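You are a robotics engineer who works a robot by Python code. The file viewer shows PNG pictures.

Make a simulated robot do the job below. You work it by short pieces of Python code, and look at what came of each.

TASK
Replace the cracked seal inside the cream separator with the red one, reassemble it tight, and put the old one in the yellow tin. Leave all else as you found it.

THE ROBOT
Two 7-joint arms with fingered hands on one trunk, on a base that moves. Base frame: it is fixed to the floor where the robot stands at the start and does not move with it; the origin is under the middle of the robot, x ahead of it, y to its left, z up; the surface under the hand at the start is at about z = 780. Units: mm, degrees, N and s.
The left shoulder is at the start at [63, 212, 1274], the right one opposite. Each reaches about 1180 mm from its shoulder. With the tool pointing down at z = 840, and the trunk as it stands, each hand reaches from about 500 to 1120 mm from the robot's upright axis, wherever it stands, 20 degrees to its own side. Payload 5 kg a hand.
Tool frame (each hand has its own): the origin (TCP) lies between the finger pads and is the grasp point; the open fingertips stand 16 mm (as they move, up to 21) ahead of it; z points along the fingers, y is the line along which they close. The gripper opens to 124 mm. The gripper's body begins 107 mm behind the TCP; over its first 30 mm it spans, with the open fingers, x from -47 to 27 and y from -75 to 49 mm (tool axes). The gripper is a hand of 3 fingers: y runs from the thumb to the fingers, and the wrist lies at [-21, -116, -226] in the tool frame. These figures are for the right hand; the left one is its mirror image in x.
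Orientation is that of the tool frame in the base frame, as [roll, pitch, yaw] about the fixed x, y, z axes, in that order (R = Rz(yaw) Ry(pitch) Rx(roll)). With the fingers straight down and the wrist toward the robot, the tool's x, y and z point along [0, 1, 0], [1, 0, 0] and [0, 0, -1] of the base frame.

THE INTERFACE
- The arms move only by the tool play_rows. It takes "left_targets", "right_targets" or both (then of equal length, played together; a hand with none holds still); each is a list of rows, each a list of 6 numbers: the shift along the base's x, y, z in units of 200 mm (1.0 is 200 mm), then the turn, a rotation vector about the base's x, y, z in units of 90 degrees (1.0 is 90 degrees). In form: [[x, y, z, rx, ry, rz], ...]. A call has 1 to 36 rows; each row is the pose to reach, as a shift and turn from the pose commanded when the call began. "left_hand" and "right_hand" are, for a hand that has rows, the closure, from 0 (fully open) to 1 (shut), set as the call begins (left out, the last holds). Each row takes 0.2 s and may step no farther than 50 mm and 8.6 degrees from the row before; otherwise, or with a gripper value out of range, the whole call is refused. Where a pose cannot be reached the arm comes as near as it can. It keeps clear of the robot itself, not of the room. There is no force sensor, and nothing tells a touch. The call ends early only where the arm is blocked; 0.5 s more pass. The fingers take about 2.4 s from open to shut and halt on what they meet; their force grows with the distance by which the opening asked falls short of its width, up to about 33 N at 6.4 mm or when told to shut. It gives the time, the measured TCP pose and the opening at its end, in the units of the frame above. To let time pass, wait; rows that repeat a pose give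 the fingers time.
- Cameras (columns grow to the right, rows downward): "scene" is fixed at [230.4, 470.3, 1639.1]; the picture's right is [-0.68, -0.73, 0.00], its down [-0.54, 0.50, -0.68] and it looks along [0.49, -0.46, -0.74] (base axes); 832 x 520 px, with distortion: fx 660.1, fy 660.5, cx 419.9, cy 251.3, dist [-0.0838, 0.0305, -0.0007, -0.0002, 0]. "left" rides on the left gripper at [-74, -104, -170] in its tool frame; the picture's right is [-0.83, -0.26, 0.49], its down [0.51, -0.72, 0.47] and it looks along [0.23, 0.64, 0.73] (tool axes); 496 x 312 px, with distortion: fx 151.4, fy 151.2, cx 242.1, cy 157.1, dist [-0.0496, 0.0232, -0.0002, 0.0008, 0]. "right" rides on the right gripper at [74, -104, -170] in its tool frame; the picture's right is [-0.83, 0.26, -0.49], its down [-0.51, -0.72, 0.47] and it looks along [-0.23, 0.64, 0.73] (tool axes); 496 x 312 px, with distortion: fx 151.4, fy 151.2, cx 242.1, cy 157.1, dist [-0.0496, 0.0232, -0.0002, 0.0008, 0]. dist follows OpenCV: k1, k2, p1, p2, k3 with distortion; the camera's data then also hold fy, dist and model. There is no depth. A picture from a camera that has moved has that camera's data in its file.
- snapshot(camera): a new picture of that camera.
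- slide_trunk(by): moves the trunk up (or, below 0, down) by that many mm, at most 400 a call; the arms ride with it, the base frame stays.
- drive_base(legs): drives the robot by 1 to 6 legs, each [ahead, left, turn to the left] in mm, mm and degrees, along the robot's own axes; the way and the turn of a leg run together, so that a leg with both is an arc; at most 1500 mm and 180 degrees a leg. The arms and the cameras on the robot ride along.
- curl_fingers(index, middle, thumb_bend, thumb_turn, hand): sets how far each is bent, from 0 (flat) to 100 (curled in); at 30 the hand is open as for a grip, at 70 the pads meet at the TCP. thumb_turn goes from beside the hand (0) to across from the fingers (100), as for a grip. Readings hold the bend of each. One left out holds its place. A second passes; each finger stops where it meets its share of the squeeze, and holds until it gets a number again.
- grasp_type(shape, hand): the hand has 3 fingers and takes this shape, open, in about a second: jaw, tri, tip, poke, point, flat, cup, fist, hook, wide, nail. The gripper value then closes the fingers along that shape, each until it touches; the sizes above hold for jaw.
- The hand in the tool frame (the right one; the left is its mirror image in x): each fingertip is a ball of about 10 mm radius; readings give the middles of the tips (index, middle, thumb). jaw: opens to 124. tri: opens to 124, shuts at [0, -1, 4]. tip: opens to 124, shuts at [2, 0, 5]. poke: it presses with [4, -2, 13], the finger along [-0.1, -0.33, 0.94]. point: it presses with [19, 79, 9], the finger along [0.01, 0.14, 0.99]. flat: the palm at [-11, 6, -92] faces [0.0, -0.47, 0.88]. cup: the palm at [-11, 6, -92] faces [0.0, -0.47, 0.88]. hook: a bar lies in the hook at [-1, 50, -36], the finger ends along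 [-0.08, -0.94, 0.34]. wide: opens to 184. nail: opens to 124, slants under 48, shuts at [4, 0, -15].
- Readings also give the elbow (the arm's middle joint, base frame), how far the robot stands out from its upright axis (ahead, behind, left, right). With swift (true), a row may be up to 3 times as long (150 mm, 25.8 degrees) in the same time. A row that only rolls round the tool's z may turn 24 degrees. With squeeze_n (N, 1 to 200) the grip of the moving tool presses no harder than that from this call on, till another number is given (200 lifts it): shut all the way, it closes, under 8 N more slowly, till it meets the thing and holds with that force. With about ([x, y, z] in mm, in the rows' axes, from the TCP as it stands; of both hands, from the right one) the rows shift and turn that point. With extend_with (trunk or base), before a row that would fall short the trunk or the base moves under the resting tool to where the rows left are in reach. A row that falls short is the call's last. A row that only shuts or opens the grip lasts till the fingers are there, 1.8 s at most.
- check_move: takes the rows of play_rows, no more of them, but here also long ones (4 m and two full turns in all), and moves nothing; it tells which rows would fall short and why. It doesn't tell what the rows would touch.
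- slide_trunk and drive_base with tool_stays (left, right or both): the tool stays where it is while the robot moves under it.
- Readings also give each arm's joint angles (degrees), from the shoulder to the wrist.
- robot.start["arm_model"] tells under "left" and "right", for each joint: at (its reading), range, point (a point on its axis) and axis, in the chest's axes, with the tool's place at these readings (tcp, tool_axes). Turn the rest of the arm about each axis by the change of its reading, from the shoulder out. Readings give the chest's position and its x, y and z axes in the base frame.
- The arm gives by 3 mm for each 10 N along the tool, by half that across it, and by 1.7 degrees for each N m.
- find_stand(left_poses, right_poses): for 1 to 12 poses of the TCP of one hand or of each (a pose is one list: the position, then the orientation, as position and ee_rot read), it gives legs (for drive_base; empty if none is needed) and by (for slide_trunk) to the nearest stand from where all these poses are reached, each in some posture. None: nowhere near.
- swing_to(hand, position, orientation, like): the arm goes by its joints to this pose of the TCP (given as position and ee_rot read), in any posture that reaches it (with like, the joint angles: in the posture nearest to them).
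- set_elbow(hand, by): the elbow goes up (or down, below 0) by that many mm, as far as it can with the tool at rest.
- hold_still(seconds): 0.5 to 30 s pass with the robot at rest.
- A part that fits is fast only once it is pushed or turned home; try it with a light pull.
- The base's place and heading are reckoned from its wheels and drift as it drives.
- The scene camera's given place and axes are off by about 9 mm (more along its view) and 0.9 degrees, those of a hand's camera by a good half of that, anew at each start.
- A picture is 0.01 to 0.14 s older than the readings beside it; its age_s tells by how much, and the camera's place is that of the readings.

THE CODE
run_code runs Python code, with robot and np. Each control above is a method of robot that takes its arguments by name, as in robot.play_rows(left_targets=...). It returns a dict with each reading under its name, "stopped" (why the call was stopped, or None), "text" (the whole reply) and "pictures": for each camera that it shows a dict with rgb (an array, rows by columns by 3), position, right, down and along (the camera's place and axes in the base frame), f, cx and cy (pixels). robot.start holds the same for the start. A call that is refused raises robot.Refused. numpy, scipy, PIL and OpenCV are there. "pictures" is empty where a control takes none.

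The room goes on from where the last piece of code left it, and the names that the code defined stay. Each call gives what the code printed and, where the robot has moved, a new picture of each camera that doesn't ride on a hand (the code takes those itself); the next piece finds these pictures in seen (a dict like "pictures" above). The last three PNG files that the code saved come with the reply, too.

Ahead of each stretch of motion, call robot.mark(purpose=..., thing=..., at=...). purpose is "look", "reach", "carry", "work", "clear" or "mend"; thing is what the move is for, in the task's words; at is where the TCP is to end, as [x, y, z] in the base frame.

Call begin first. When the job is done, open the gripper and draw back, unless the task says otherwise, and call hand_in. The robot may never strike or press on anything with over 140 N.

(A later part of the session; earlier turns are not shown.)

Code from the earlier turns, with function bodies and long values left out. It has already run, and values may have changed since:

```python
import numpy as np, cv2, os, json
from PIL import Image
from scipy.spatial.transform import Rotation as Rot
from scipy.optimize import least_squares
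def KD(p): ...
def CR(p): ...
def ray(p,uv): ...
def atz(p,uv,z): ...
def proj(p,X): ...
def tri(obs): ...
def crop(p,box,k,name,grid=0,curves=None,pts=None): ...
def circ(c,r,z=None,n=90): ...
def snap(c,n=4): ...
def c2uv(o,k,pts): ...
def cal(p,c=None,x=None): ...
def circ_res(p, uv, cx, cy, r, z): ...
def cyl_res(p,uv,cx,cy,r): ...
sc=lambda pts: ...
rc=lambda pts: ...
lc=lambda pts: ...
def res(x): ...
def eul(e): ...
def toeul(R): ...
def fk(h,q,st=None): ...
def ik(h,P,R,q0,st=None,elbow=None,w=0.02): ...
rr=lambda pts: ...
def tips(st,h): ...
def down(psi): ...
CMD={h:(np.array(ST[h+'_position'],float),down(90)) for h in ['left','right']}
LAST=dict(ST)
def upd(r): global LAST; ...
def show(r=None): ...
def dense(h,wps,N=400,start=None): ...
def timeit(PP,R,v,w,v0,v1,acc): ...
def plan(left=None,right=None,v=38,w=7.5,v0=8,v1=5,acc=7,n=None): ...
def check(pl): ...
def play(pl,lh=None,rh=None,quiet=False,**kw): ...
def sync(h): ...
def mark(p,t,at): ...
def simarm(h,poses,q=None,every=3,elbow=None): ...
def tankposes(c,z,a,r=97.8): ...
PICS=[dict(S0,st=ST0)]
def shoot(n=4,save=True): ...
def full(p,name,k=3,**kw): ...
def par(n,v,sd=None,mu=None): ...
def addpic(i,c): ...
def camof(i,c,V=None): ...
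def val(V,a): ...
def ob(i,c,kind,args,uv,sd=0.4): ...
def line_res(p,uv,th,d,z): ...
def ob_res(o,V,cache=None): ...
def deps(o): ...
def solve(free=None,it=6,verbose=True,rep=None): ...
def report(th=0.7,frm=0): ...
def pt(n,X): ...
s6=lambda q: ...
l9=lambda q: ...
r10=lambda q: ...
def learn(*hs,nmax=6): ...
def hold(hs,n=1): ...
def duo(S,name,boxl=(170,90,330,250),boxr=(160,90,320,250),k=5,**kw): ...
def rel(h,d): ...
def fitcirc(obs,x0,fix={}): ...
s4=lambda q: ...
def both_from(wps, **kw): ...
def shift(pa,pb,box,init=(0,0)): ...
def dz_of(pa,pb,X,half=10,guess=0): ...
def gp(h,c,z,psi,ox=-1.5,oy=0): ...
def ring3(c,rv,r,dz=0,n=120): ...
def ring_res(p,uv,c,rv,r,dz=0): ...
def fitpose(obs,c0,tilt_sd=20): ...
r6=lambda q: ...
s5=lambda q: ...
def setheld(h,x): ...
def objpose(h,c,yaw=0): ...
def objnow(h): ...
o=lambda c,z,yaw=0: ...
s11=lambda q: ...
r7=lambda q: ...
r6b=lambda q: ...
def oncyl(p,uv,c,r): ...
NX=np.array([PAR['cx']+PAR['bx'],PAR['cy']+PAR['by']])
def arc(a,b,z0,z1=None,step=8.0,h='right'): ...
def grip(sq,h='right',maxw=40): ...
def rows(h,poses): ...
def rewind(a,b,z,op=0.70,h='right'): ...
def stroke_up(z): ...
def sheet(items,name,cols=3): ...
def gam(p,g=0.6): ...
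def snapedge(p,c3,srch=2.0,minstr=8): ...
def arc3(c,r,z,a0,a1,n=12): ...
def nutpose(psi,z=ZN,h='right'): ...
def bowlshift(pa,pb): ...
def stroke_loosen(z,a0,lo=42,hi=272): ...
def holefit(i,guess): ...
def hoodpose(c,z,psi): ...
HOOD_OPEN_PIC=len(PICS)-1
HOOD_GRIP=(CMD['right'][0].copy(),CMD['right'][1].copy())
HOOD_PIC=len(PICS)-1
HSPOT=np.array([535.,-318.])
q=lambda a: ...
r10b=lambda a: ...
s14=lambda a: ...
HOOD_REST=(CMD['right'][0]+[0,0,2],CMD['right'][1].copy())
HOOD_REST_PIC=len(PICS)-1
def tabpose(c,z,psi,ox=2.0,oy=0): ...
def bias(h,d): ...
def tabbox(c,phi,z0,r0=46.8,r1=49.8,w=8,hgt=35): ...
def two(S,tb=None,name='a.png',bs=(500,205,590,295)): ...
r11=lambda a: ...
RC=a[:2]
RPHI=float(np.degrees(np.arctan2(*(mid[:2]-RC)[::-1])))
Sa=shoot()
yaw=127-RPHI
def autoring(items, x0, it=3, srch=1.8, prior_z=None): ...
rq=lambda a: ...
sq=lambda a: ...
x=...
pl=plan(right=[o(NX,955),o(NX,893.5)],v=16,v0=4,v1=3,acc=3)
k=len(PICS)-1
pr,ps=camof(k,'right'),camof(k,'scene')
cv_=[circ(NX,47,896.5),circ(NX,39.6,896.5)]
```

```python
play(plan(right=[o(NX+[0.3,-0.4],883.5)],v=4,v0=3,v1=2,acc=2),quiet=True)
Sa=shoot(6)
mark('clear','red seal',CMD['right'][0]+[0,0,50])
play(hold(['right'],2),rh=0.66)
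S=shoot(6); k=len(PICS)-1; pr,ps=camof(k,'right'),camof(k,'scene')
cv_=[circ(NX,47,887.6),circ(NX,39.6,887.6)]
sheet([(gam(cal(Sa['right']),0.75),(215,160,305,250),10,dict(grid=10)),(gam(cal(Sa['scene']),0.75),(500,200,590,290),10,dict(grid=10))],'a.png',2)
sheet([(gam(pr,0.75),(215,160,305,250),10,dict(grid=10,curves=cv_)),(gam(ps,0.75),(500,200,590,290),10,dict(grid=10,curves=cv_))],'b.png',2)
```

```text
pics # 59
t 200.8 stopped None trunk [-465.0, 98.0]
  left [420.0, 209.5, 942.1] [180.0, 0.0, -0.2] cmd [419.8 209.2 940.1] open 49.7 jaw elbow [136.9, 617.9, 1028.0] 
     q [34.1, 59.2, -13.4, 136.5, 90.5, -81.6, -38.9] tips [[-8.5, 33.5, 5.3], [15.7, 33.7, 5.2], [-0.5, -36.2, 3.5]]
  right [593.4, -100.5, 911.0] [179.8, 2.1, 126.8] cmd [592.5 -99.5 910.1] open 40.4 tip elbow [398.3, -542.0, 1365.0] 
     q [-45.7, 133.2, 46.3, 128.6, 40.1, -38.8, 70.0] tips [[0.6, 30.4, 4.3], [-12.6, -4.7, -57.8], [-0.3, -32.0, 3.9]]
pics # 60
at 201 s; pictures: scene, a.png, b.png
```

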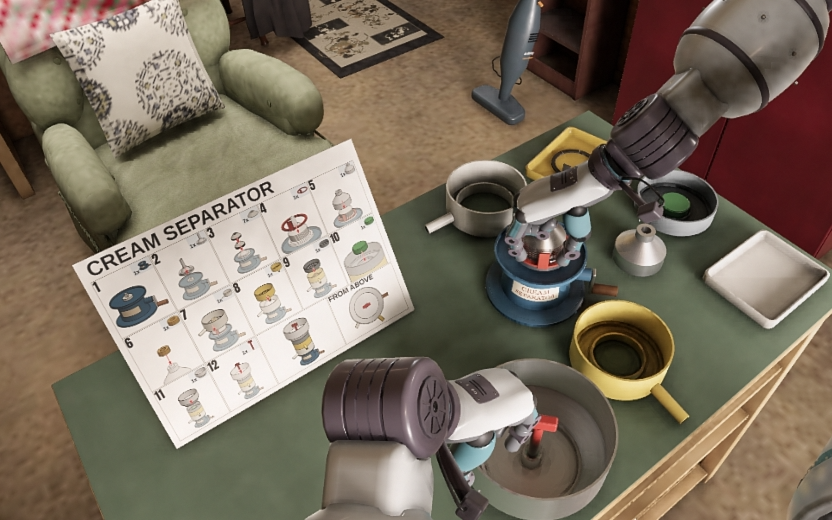

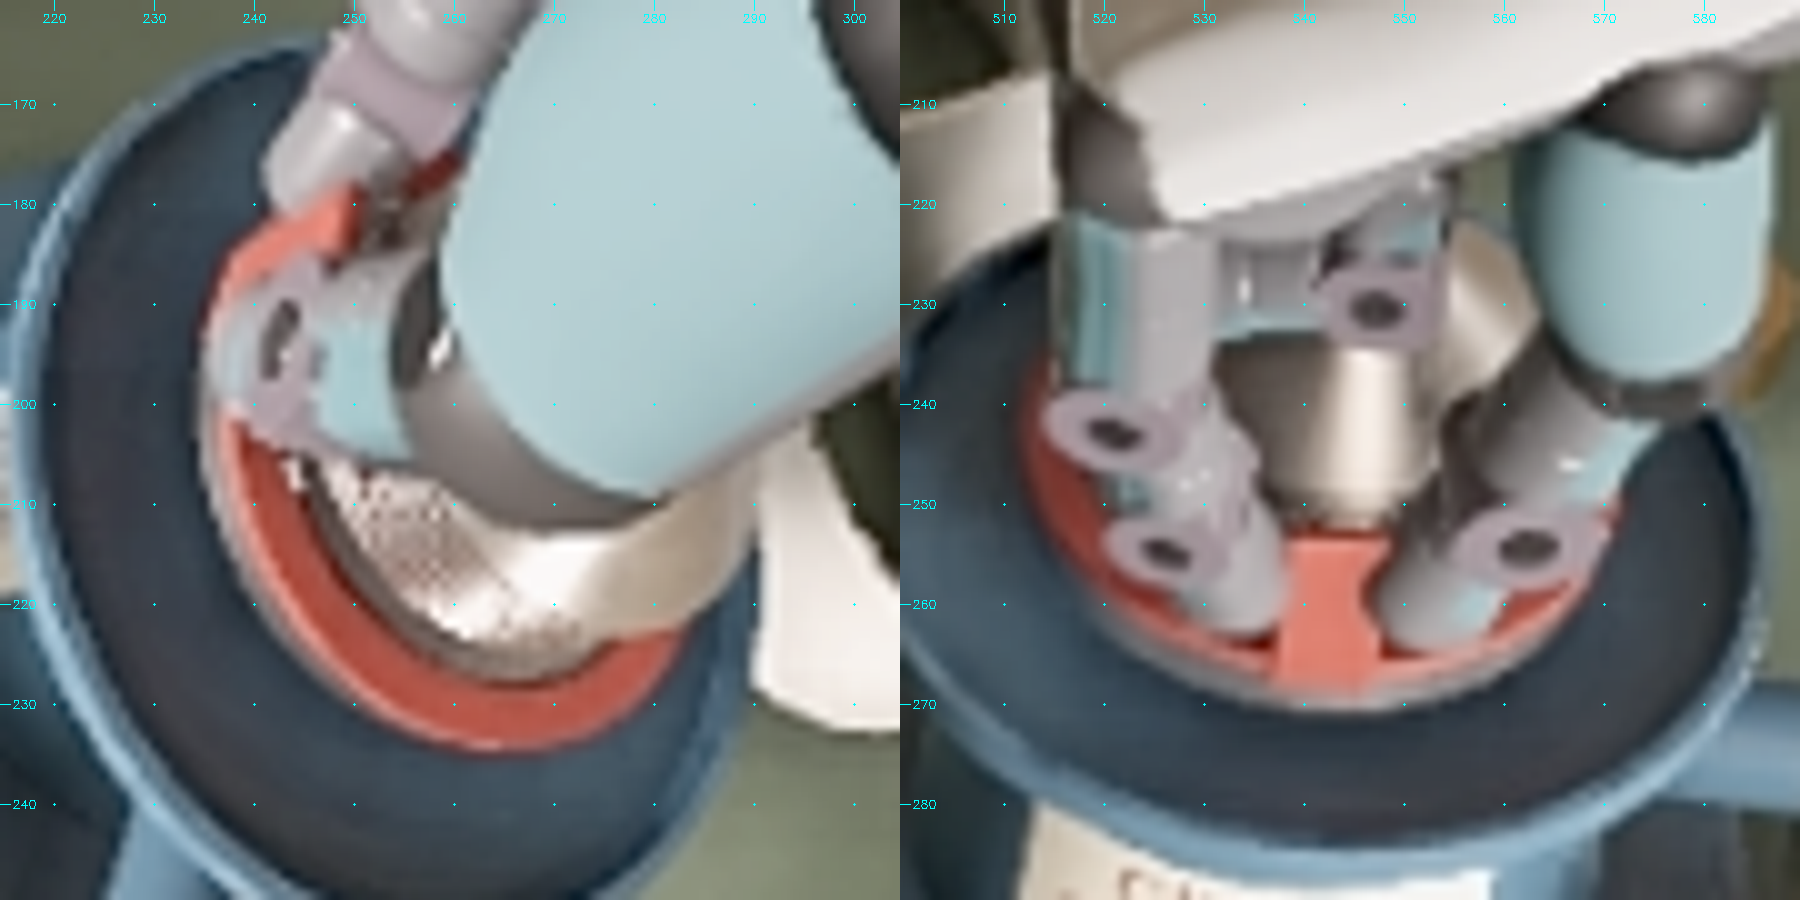

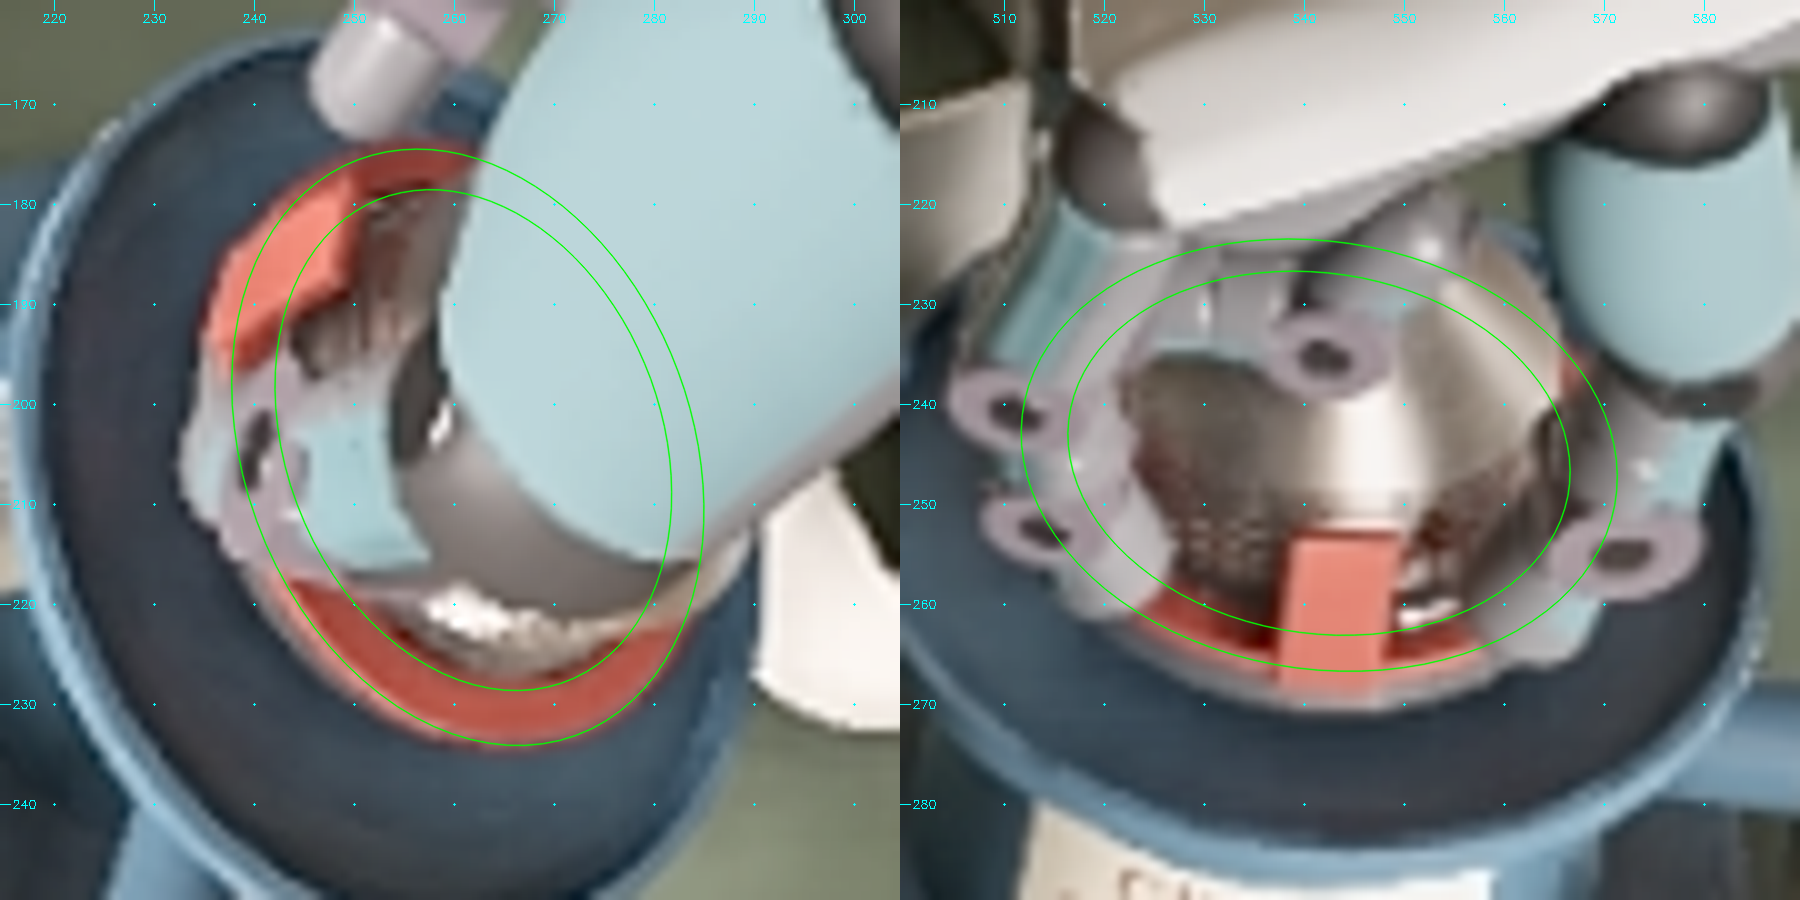

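```python
def hoodaxis(i,c0,zs,frame=None):
    p=cal(PICS[i]['right']); c=np.array(c0,float); ps_=PICS[i]['st']['right_ee_rot'][2]
    for _ in range(3):
        uv=snapedge(p,arc3(c,43.9,zs,ps_-70,ps_+90,n=24),srch=2.0)
        s_=least_squares(lambda x:circ_res(p,uv,x[0],x[1],43.9,zs),c,loss='soft_l1',f_scale=.3); c=s_.x
    st=PICS[i]['st']; t=(np.r_[c,zs]-st['right_position'])@eul(st['right_ee_rot'])
    print(i,'hood axis',c.round(1),'in tool',t.round(1),'rms',np.std(s_.fun).round(2),len(uv)); return c,t
ZT=781.7
hoodaxis(HOOD_OPEN_PIC,NX,917.2); hoodaxis(HOOD_PIC,NX,917.2); hc,_=hoodaxis(HOOD_REST_PIC,HSPOT,ZT+28.9)
print(HOOD_REST[0],PICS[HOOD_REST_PIC]['st']['right_position'])
P0=CMD['right'][0].copy(); g=(HOOD_REST[0]+[-0.6,-0.2,52],HOOD_REST[1])
pl=plan(right=[(P0+[-1,1,50],None),((565,-130,992),134),((537,-250,965),146),g],v0=6)
if check(pl):
    mark('reach','bowl hood of the cream separator',g[0]-[0,0,52])
    play(pl,quiet=True)
    upd(robot.grasp_type(shape='wide',hand='right')); show()
    S=shoot(8); k=len(PICS)-1
    sheet([(gam(PICS[47]['scene'],0.75),(500,200,590,285),10,dict(grid=10)),(gam(S['scene'],0.75),(500,200,590,285),10,dict(grid=10))],'a.png',2)
    sheet([(gam(PICS[47]['right'],0.75),(230,45,320,130),10,dict(grid=10)),(gam(cal(S['right']),0.75),(215,70,305,155),10,dict(grid=10))],'b.png',2)
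```

```text
43 hood axis [ 618.9 -134.5] in tool [-0.7  2.3 41. ] rms 0.4 24
44 hood axis [ 616.8 -137.3] in tool [ 0.2 -1.  41.2] rms 0.19 24
48 hood axis [ 532.  -319.3] in tool [ 1.2 -1.8 40. ] rms 0.2 21
[ 534.15717968 -317.85980762  850.5       ] [533.9, -318.3, 850.6]
13 rows: every row is in reach
t 204.8 stopped None trunk [-465.0, 98.0]
  left [420.1, 209.5, 942.1] [180.0, 0.0, -0.2] cmd [419.8 209.2 940.1] open 49.7 jaw elbow [139.9, 618.4, 1030.2] 
     q [33.5, 59.1, -13.7, 136.3, 90.1, -81.4, -39.2] tips [[-8.5, 33.5, 5.3], [15.7, 33.7, 5.2], [-0.5, -36.2, 3.5]]
  right [535.0, -318.0, 902.5] [-180.0, 0.3, 149.8] cmd [ 533.6 -318.1  902.5] open 176.4 wide elbow [197.1, -662.7, 1357.8] 
     q [-22.4, 107.2, 18.7, 122.7, 106.8, -25.0, -33.5] tips [[6.6, 98.1, -16.7], [-15.8, 98.9, -15.6], [-2.4, -102.2, -18.2]]
pics # 61
at 205 s; pictures: scene, a.png, b.png
```

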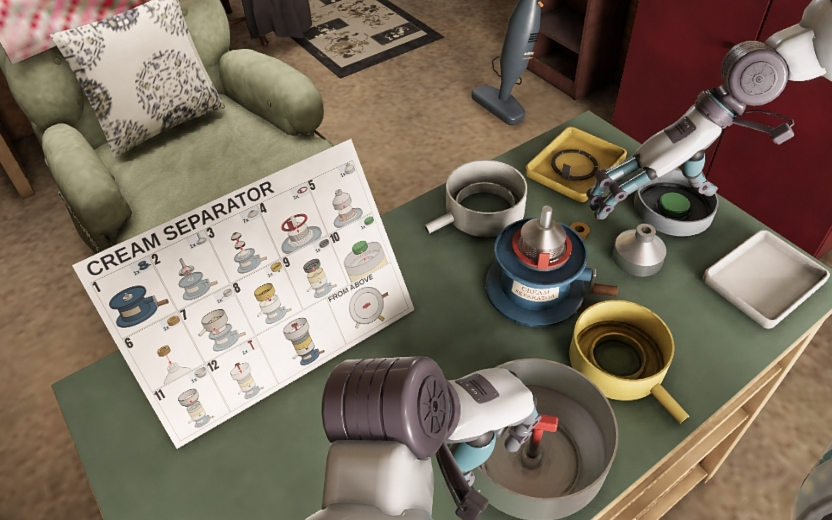

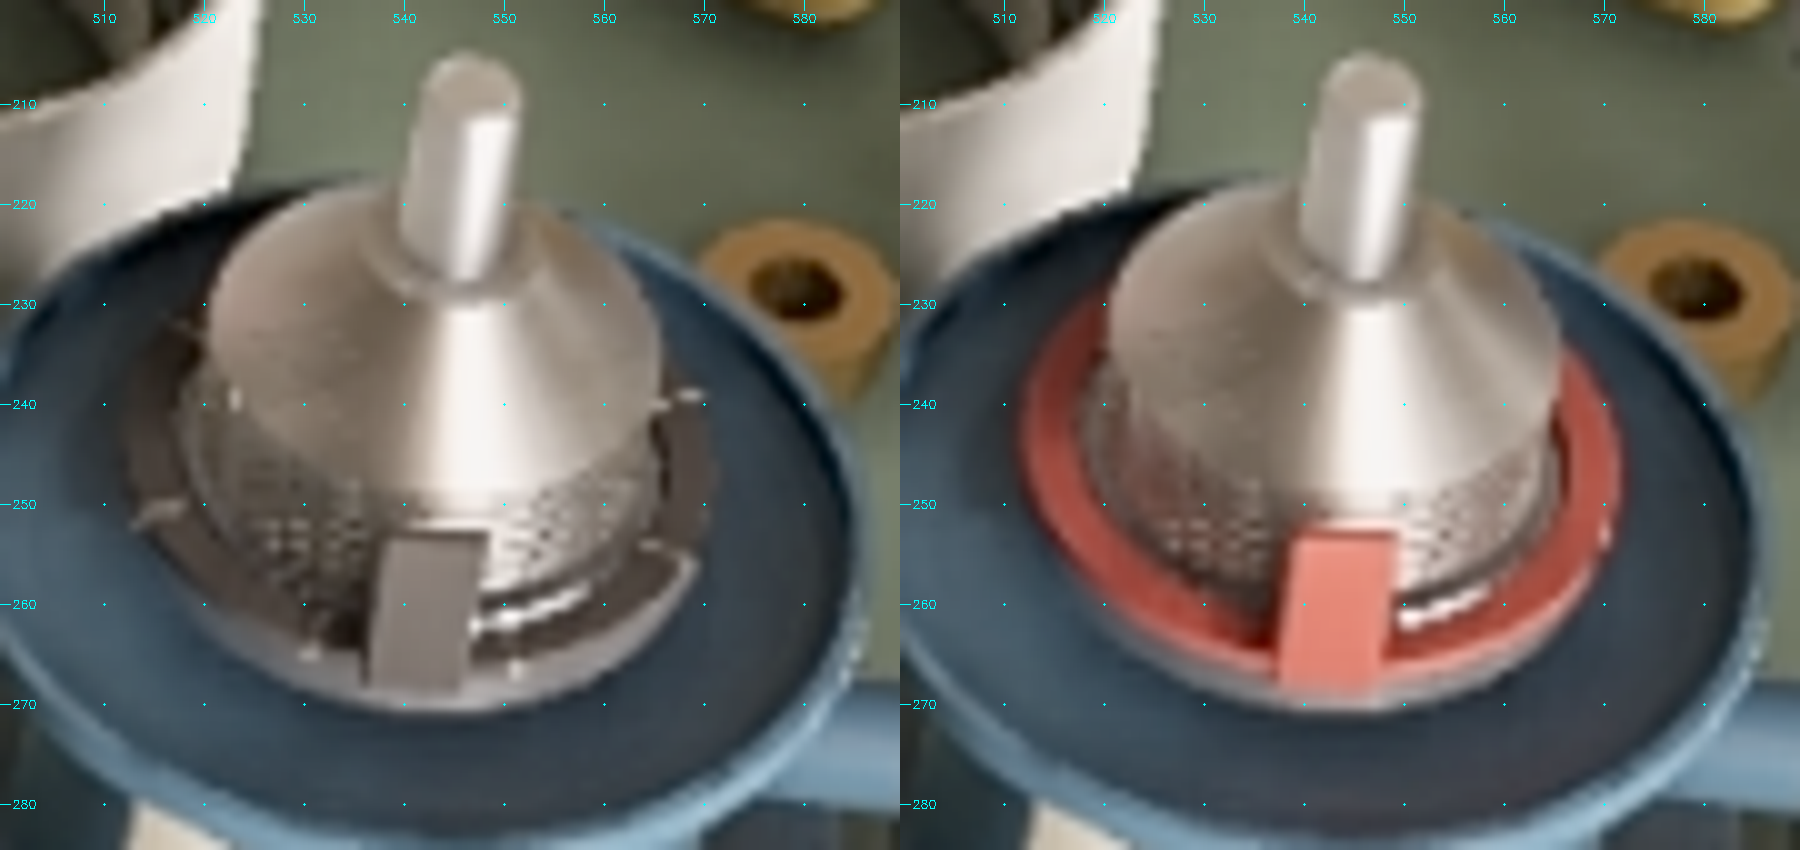

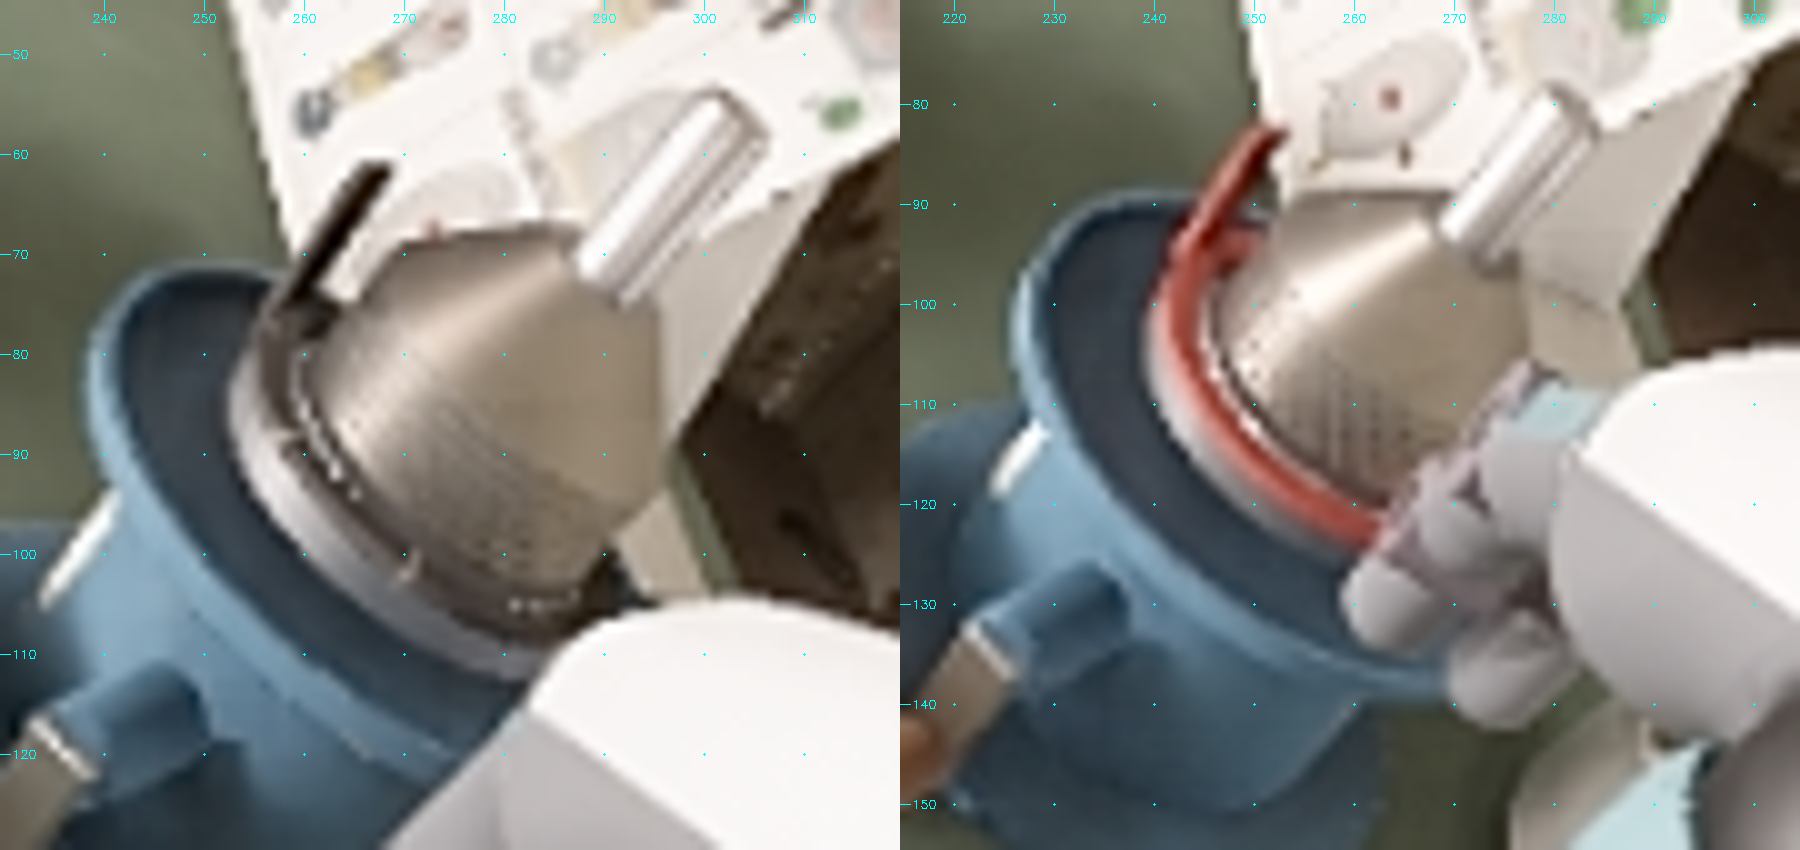

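```python
g=(HOOD_REST[0]+[-1.2,-0.4,1.0],HOOD_REST[1])
play(plan(right=[g],v=10,v0=3,v1=3,acc=2),rh=0.68,quiet=True)
S1=shoot(); hoodaxis(len(PICS)-1,hc,ZT+28.9)
grip(18,maxw=34); Sa=shoot(); c,t=hoodaxis(len(PICS)-1,hc,ZT+28.9)
P0=CMD['right'][0].copy(); dzh=888.3-ZT   # hood on its seat is this much higher than on the table
seat=np.r_[NX+(P0[:2]-hc),P0[2]+dzh]; print('seat TCP',seat,HOOD_GRIP[0])
pl=plan(right=[(P0+[0,0,45],None),((538,-305,985),None),((580,-215,1058),None),(seat+[0,0,96],None),(seat+[0,0,86],None)],v=28,v0=4,v1=4,acc=4)
if 14<LAST['right_opening']<34 and check(pl):
    mark('carry','bowl hood of the cream separator',seat)
    play(pl)
    S=shoot(6); k=len(PICS)-1; pr,ps=camof(k,'right'),camof(k,'scene')
    cv_=[circ(NX,43.9,917.2+86),circ(NX,43.9,888.3+86),circ(NX,16,959.9+86)]
    sheet([(gam(pr,0.9),(190,150,290,250),9,dict(grid=10,curves=cv_)),(gam(ps,0.9),(505,145,605,245),9,dict(grid=10,curves=cv_))],'a.png',2)
```

```text
pics # 62
62 hood axis [ 534.1 -319.2] in tool [-1.9 -1.1 42.7] rms 0.21 21
gripped 20.8 [[8.8, 18.1, 4.7], [-14.9, 16.8, 4.4], [0.0, -26.9, 3.6]]
pics # 63
63 hood axis [ 533.8 -320.5] in tool [-2.2 -2.7 42.2] rms 0.17 20
seat TCP [ 619.65605523 -134.53466795  958.1       ] [ 617.52155968 -135.62222     959.        ]
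19 rows: every row is in reach
t 213.4 stopped None trunk [-465.0, 98.0]
  left [420.1, 209.4, 942.2] [-179.9, 0.0, -0.2] cmd [419.8 209.2 940.1] open 49.7 jaw elbow [138.2, 619.6, 1031.3] 
     q [33.4, 59.1, -13.7, 136.2, 90.1, -81.4, -39.3] tips [[-8.5, 33.5, 5.3], [15.7, 33.7, 5.2], [-0.5, -36.2, 3.5]]
  right [618.4, -134.7, 1045.5] [-180.0, 0.2, 149.8] cmd [ 619.7 -134.5 1044.1] open 18.7 wide elbow [335.8, -534.8, 1498.8] 
     q [-21.8, 135.0, 32.8, 120.9, 114.7, -20.5, -10.5] tips [[8.8, 16.7, 5.1], [-14.9, 16.8, 4.4], [0.0, -26.2, 3.7]]
pics # 64
at 213 s; pictures: scene, a.png
```

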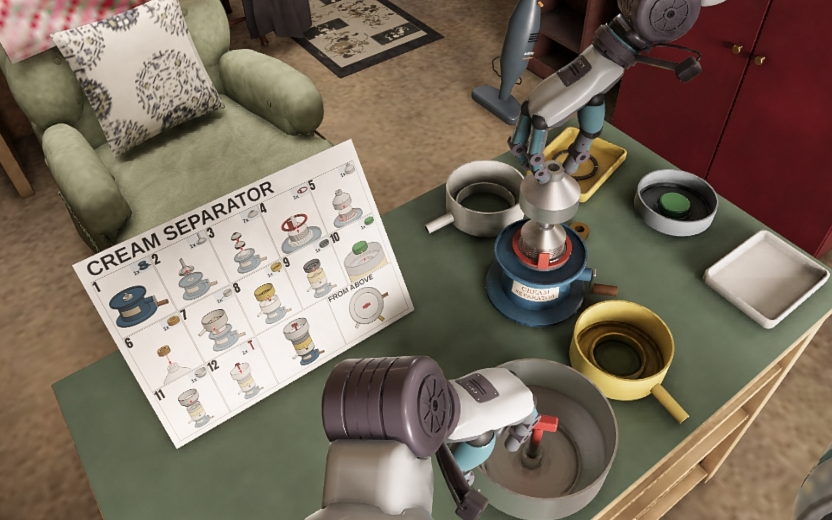

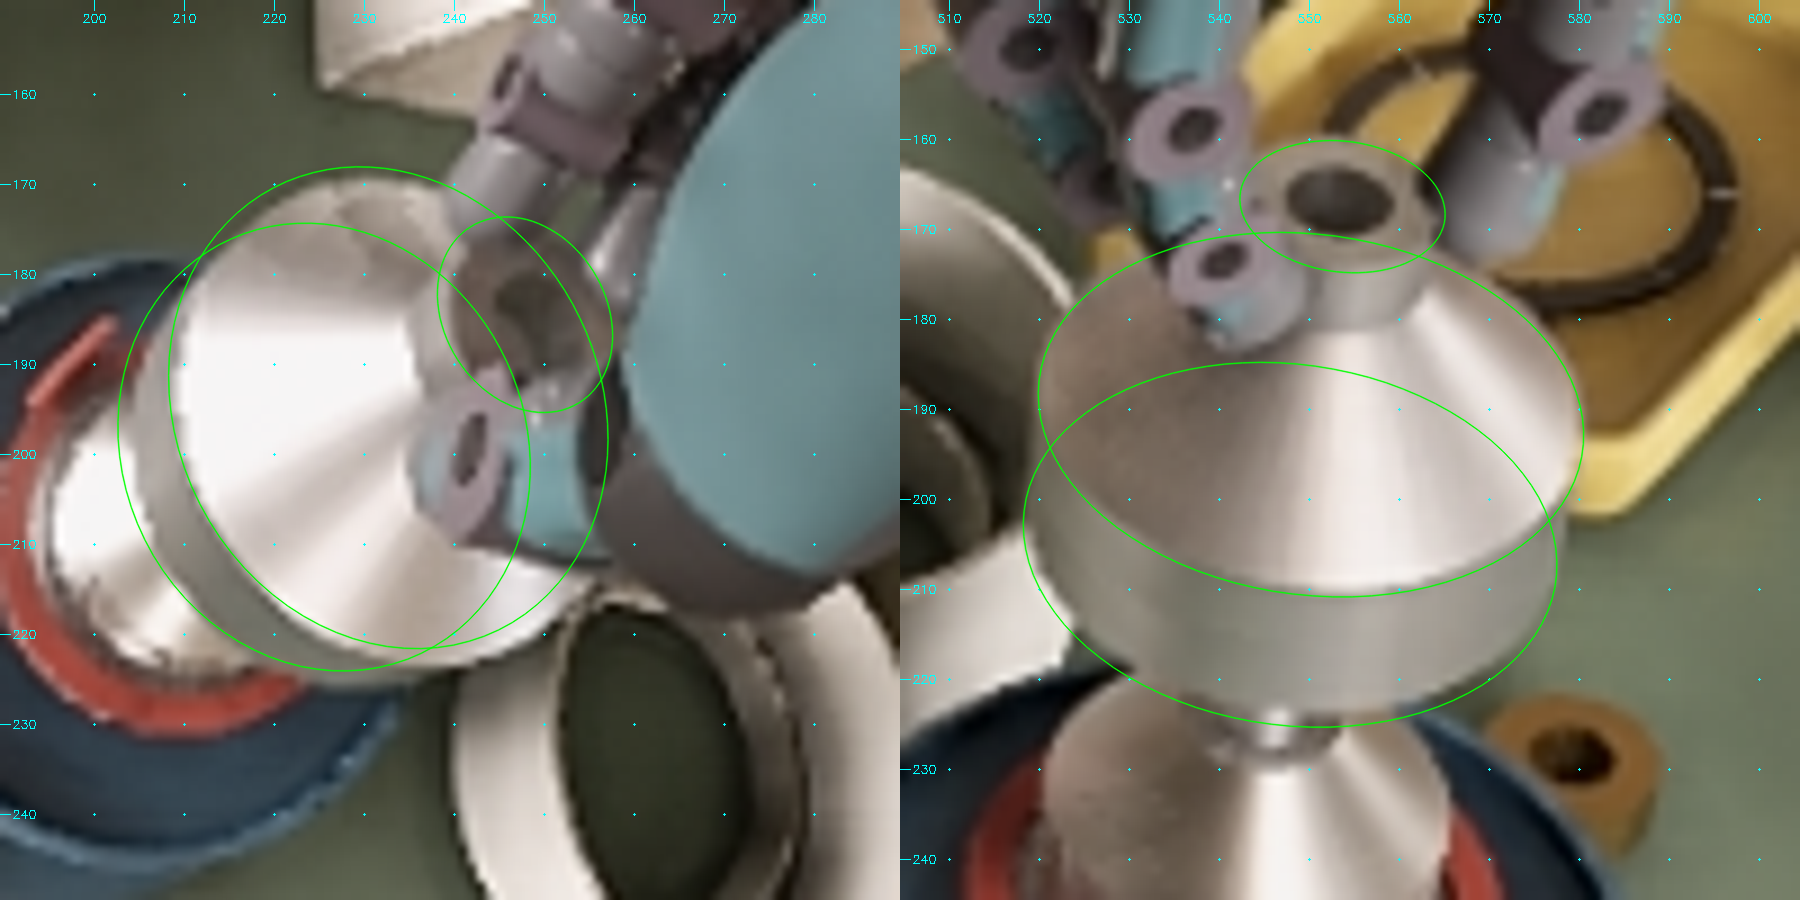

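```python
def hoodfit(i,x0,scene_only=False,**kw):
    pr,ps=camof(i,'right'),camof(i,'scene'); a=PICS[i]['st']['right_ee_rot'][2]
    it=[(ps,43.9,28.9,130,260),(ps,43.9,28.9,10,110),(ps,43.9,0,60,200),(ps,8.5,71.6,0,350)]
    if not scene_only: it+=[(pr,43.9,28.9,a-70,a+110),(pr,43.9,0,a-10,a+110)]
    return autoring(it,x0,**kw)
x43=hoodfit(43,np.r_[NX,888.3,0,0]); x45=hoodfit(45,np.r_[NX,904.3,0,0])
x=hoodfit(k,np.r_[NX,974.3,0,0],srch=2.5,it=4); x=hoodfit(k,x,srch=1.2)
cv_=[ring3(x[:3],x[3:],43.9,28.9),ring3(x[:3],x[3:],43.9,0),ring3(x[:3],x[3:],16,71.6),ring3(x[:3],x[3:],8.5,71.6)]
sheet([(gam(pr,0.9),(190,150,290,250),9,dict(grid=10,curves=cv_)),(gam(ps,0.9),(505,145,605,245),9,dict(grid=10,curves=cv_))],'a.png',2)
```

```text
pose [ 619.4 -135.4  889.2   -1.6   -0.9] sd [0.2 0.3 0.4 0.5 0.3] n 130 med 0.21 [-0.04, 0.2, 0.2, 0.06, -0.1, 0.09]
pose [ 6.175e+02 -1.368e+02  9.050e+02 -1.000e+00 -1.000e-01] sd [0.3 0.3 0.4 0.4 0.3] n 142 med 0.27 [-0.25, 0.14, -0.33, 0.24, 0.19, 0.18]
pose [ 6.212e+02 -1.385e+02  9.736e+02 -1.200e+00 -8.000e-01] sd [0.2 0.2 0.3 0.3 0.3] n 140 med 0.2 [0.1, 0.0, 0.3, 0.2, -0.21, -0.09]
pose [ 6.212e+02 -1.386e+02  9.737e+02 -1.300e+00 -8.000e-01] sd [0.2 0.2 0.3 0.3 0.3] n 138 med 0.2 [0.1, 0.09, 0.3, 0.2, -0.2, -0.1]
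at 213 s; pictures: a.png
```

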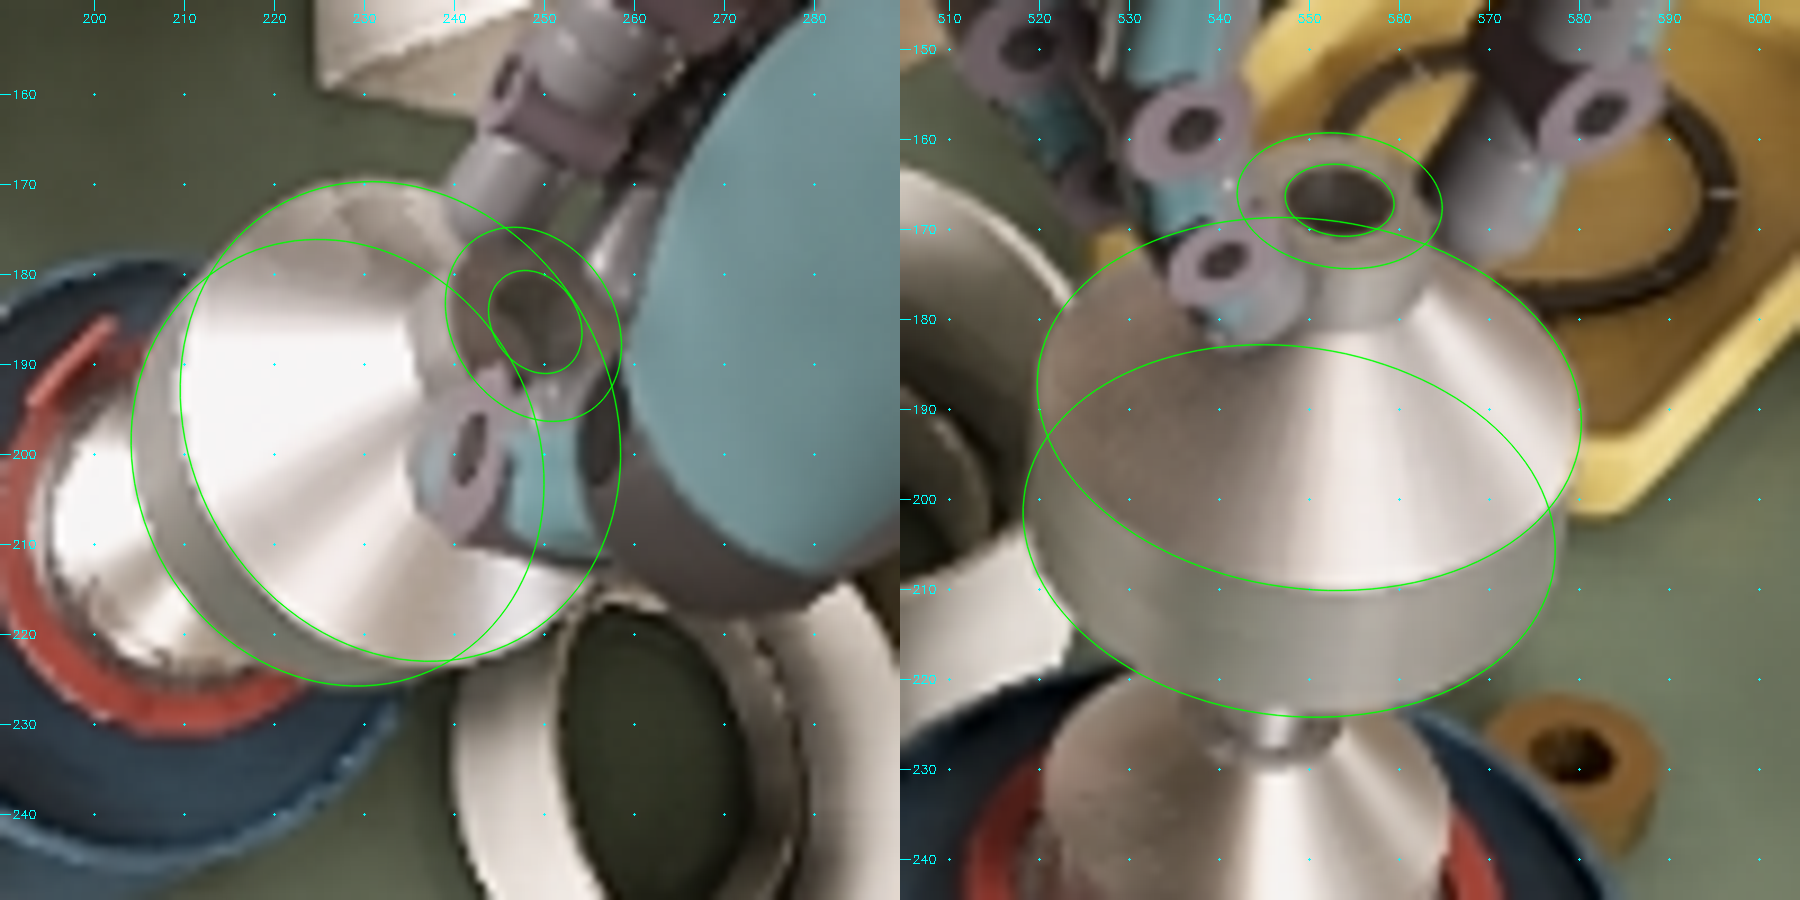

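```python
play(plan(right=[rel('right',(0,0,-50)),rel('right',(-0.9,0.9,-60))],v=14,v0=4,v1=3,acc=3))
S=shoot(6); k=len(PICS)-1; pr,ps=camof(k,'right'),camof(k,'scene')
x=hoodfit(k,np.r_[620.3,-137.6,914,-1,-.5],srch=2,it=4)
xs=hoodfit(k,x,scene_only=True,prior_z=(914,0.3)); xs43=hoodfit(43,x43,scene_only=True,prior_z=(888.6,0.3))
for y in (x,xs,x43,xs43): print((y[:2]+60*np.radians([y[4],-y[3]])).round(1))
cv_=[circ(NX,43.9,942.9),circ(NX,43.9,914),circ(NX,8.5,985.6)]
sheet([(gam(pr,0.9),(190,150,290,250),9,dict(grid=10,curves=cv_)),(gam(ps,0.9),(500,175,600,275),9,dict(grid=10,curves=cv_))],'a.png',2)
```

```text
t 215.3 stopped None trunk [-465.0, 98.0]
  left [420.3, 209.5, 942.1] [180.0, 0.0, -0.2] cmd [419.8 209.2 940.1] open 49.7 jaw elbow [138.2, 619.6, 1031.3] 
     q [33.4, 59.1, -13.7, 136.2, 90.1, -81.4, -39.3] tips [[-8.5, 33.5, 5.3], [15.7, 33.7, 5.2], [-0.5, -36.2, 3.5]]
  right [618.4, -134.1, 985.1] [-180.0, 0.3, 149.8] cmd [ 618.8 -133.6  984.1] open 18.7 wide elbow [361.3, -535.5, 1466.3] 
     q [-28.7, 135.3, 33.1, 120.4, 102.2, -16.8, -2.0] tips [[8.8, 16.7, 5.1], [-14.9, 16.8, 4.4], [0.0, -26.2, 3.7]]
pics # 65
pose [ 6.210e+02 -1.373e+02  9.137e+02 -1.500e+00 -8.000e-01] sd [0.3 0.2 0.3 0.3 0.3] n 143 med 0.2 [0.1, 0.3, 0.2, 0.2, 0.0, 0.1]
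pose [ 623.2 -141.8  908.1   -1.1   -0. ] sd [0.9 1.5 1.7 0.3 0.3] n 100 med 0.11 [-0.02, -0.09, 0.09, 0.15]
pose [ 619.9 -136.6  888.6   -2.3   -0.9] sd [0.4 0.6 0.3 0.5 0.4] n 90 med 0.21 [-0.0, 0.09, 0.09, 0.21]
[ 620.2 -135.7]
[ 623.2 -140.6]
[ 618.4 -133.7]
[ 618.9 -134.2]
at 215 s; pictures: scene, a.png
```

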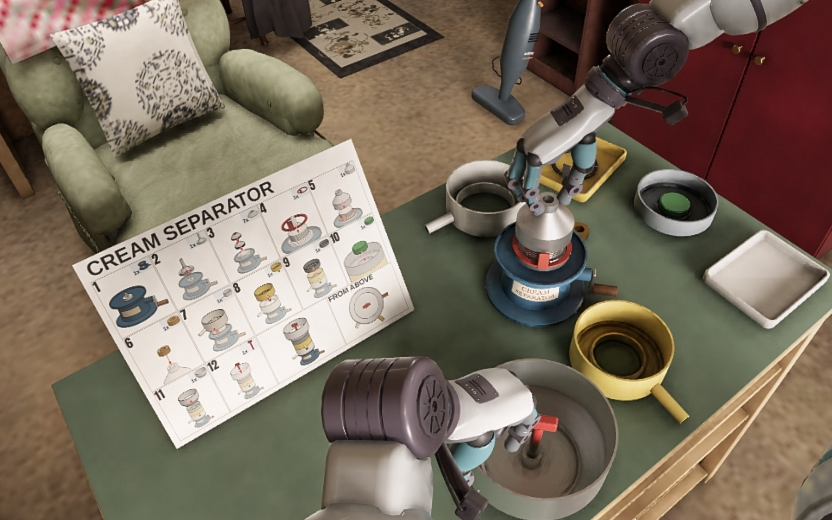

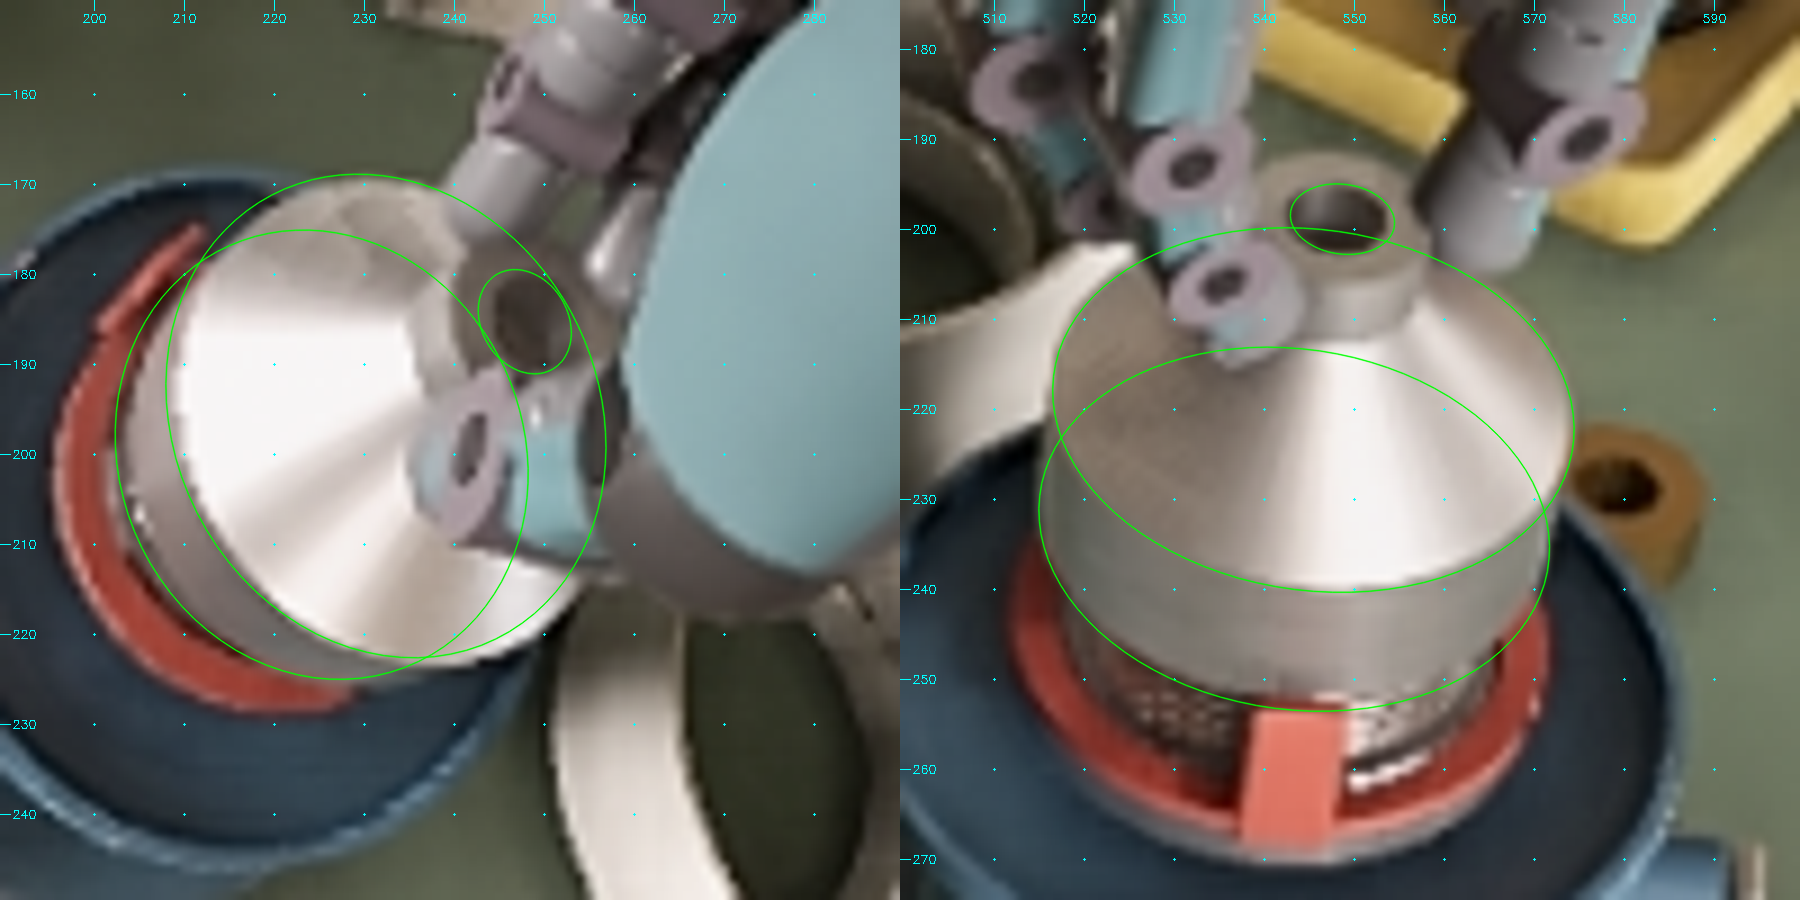

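```python
show()
```

```text
t 215.3 stopped None trunk [-465.0, 98.0]
  left [420.3, 209.5, 942.1] [180.0, 0.0, -0.2] cmd [419.8 209.2 940.1] open 49.7 jaw elbow [138.2, 619.6, 1031.3] 
     q [33.4, 59.1, -13.7, 136.2, 90.1, -81.4, -39.3] tips [[-8.5, 33.5, 5.3], [15.7, 33.7, 5.2], [-0.5, -36.2, 3.5]]
  right [618.4, -134.1, 985.1] [-180.0, 0.3, 149.8] cmd [ 618.8 -133.6  984.1] open 18.7 wide elbow [361.3, -535.5, 1466.3] 
     q [-28.7, 135.3, 33.1, 120.4, 102.2, -16.8, -2.0] tips [[8.8, 16.7, 5.1], [-14.9, 16.8, 4.4], [0.0, -26.2, 3.7]]
at 215 s; pictures: none, as the robot has not moved
```

```python
print(len(PICS))
for i in (41,42,43,44,63,64,65):
    st=PICS[i]['st']; print(i,np.round(st['right_position'],1),np.round(st['right_ee_rot'],1),st['right_opening'])
sheet([(PICS[43]['scene'],(490,150,610,290),4,{}),(PICS[65]['scene'],(490,150,610,290),4,{})],'a.png',2)
sheet([(PICS[43]['right'],(160,60,360,240),4,{}),(PICS[65]['right'],(160,60,360,240),4,{})],'b.png',2)
Image.fromarray(PICS[65]['scene']['rgb']).resize((1664,1040),Image.BICUBIC).save('c.png')
```

```text
66
41 [ 643.7 -288.4  797.8] [-179.8    0.   179.8] 24.8
42 [ 644.6 -290.   796.8] [-1.799e+02  1.000e-01  1.798e+02] 59.2
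43 [ 617.2 -136.   958.2] [-179.9    0.   149.9] 59.1
44 [ 617.5 -136.5  958.4] [-179.9    0.   149.9] 22.0
63 [ 533.1 -316.9  852.8] [-180.     0.3  149.8] 20.8
64 [ 618.4 -134.7 1045.5] [-180.     0.2  149.8] 18.7
65 [ 618.4 -134.1  985.1] [-180.     0.3  149.8] 18.7
at 215 s; pictures: a.png, b.png, c.png
```

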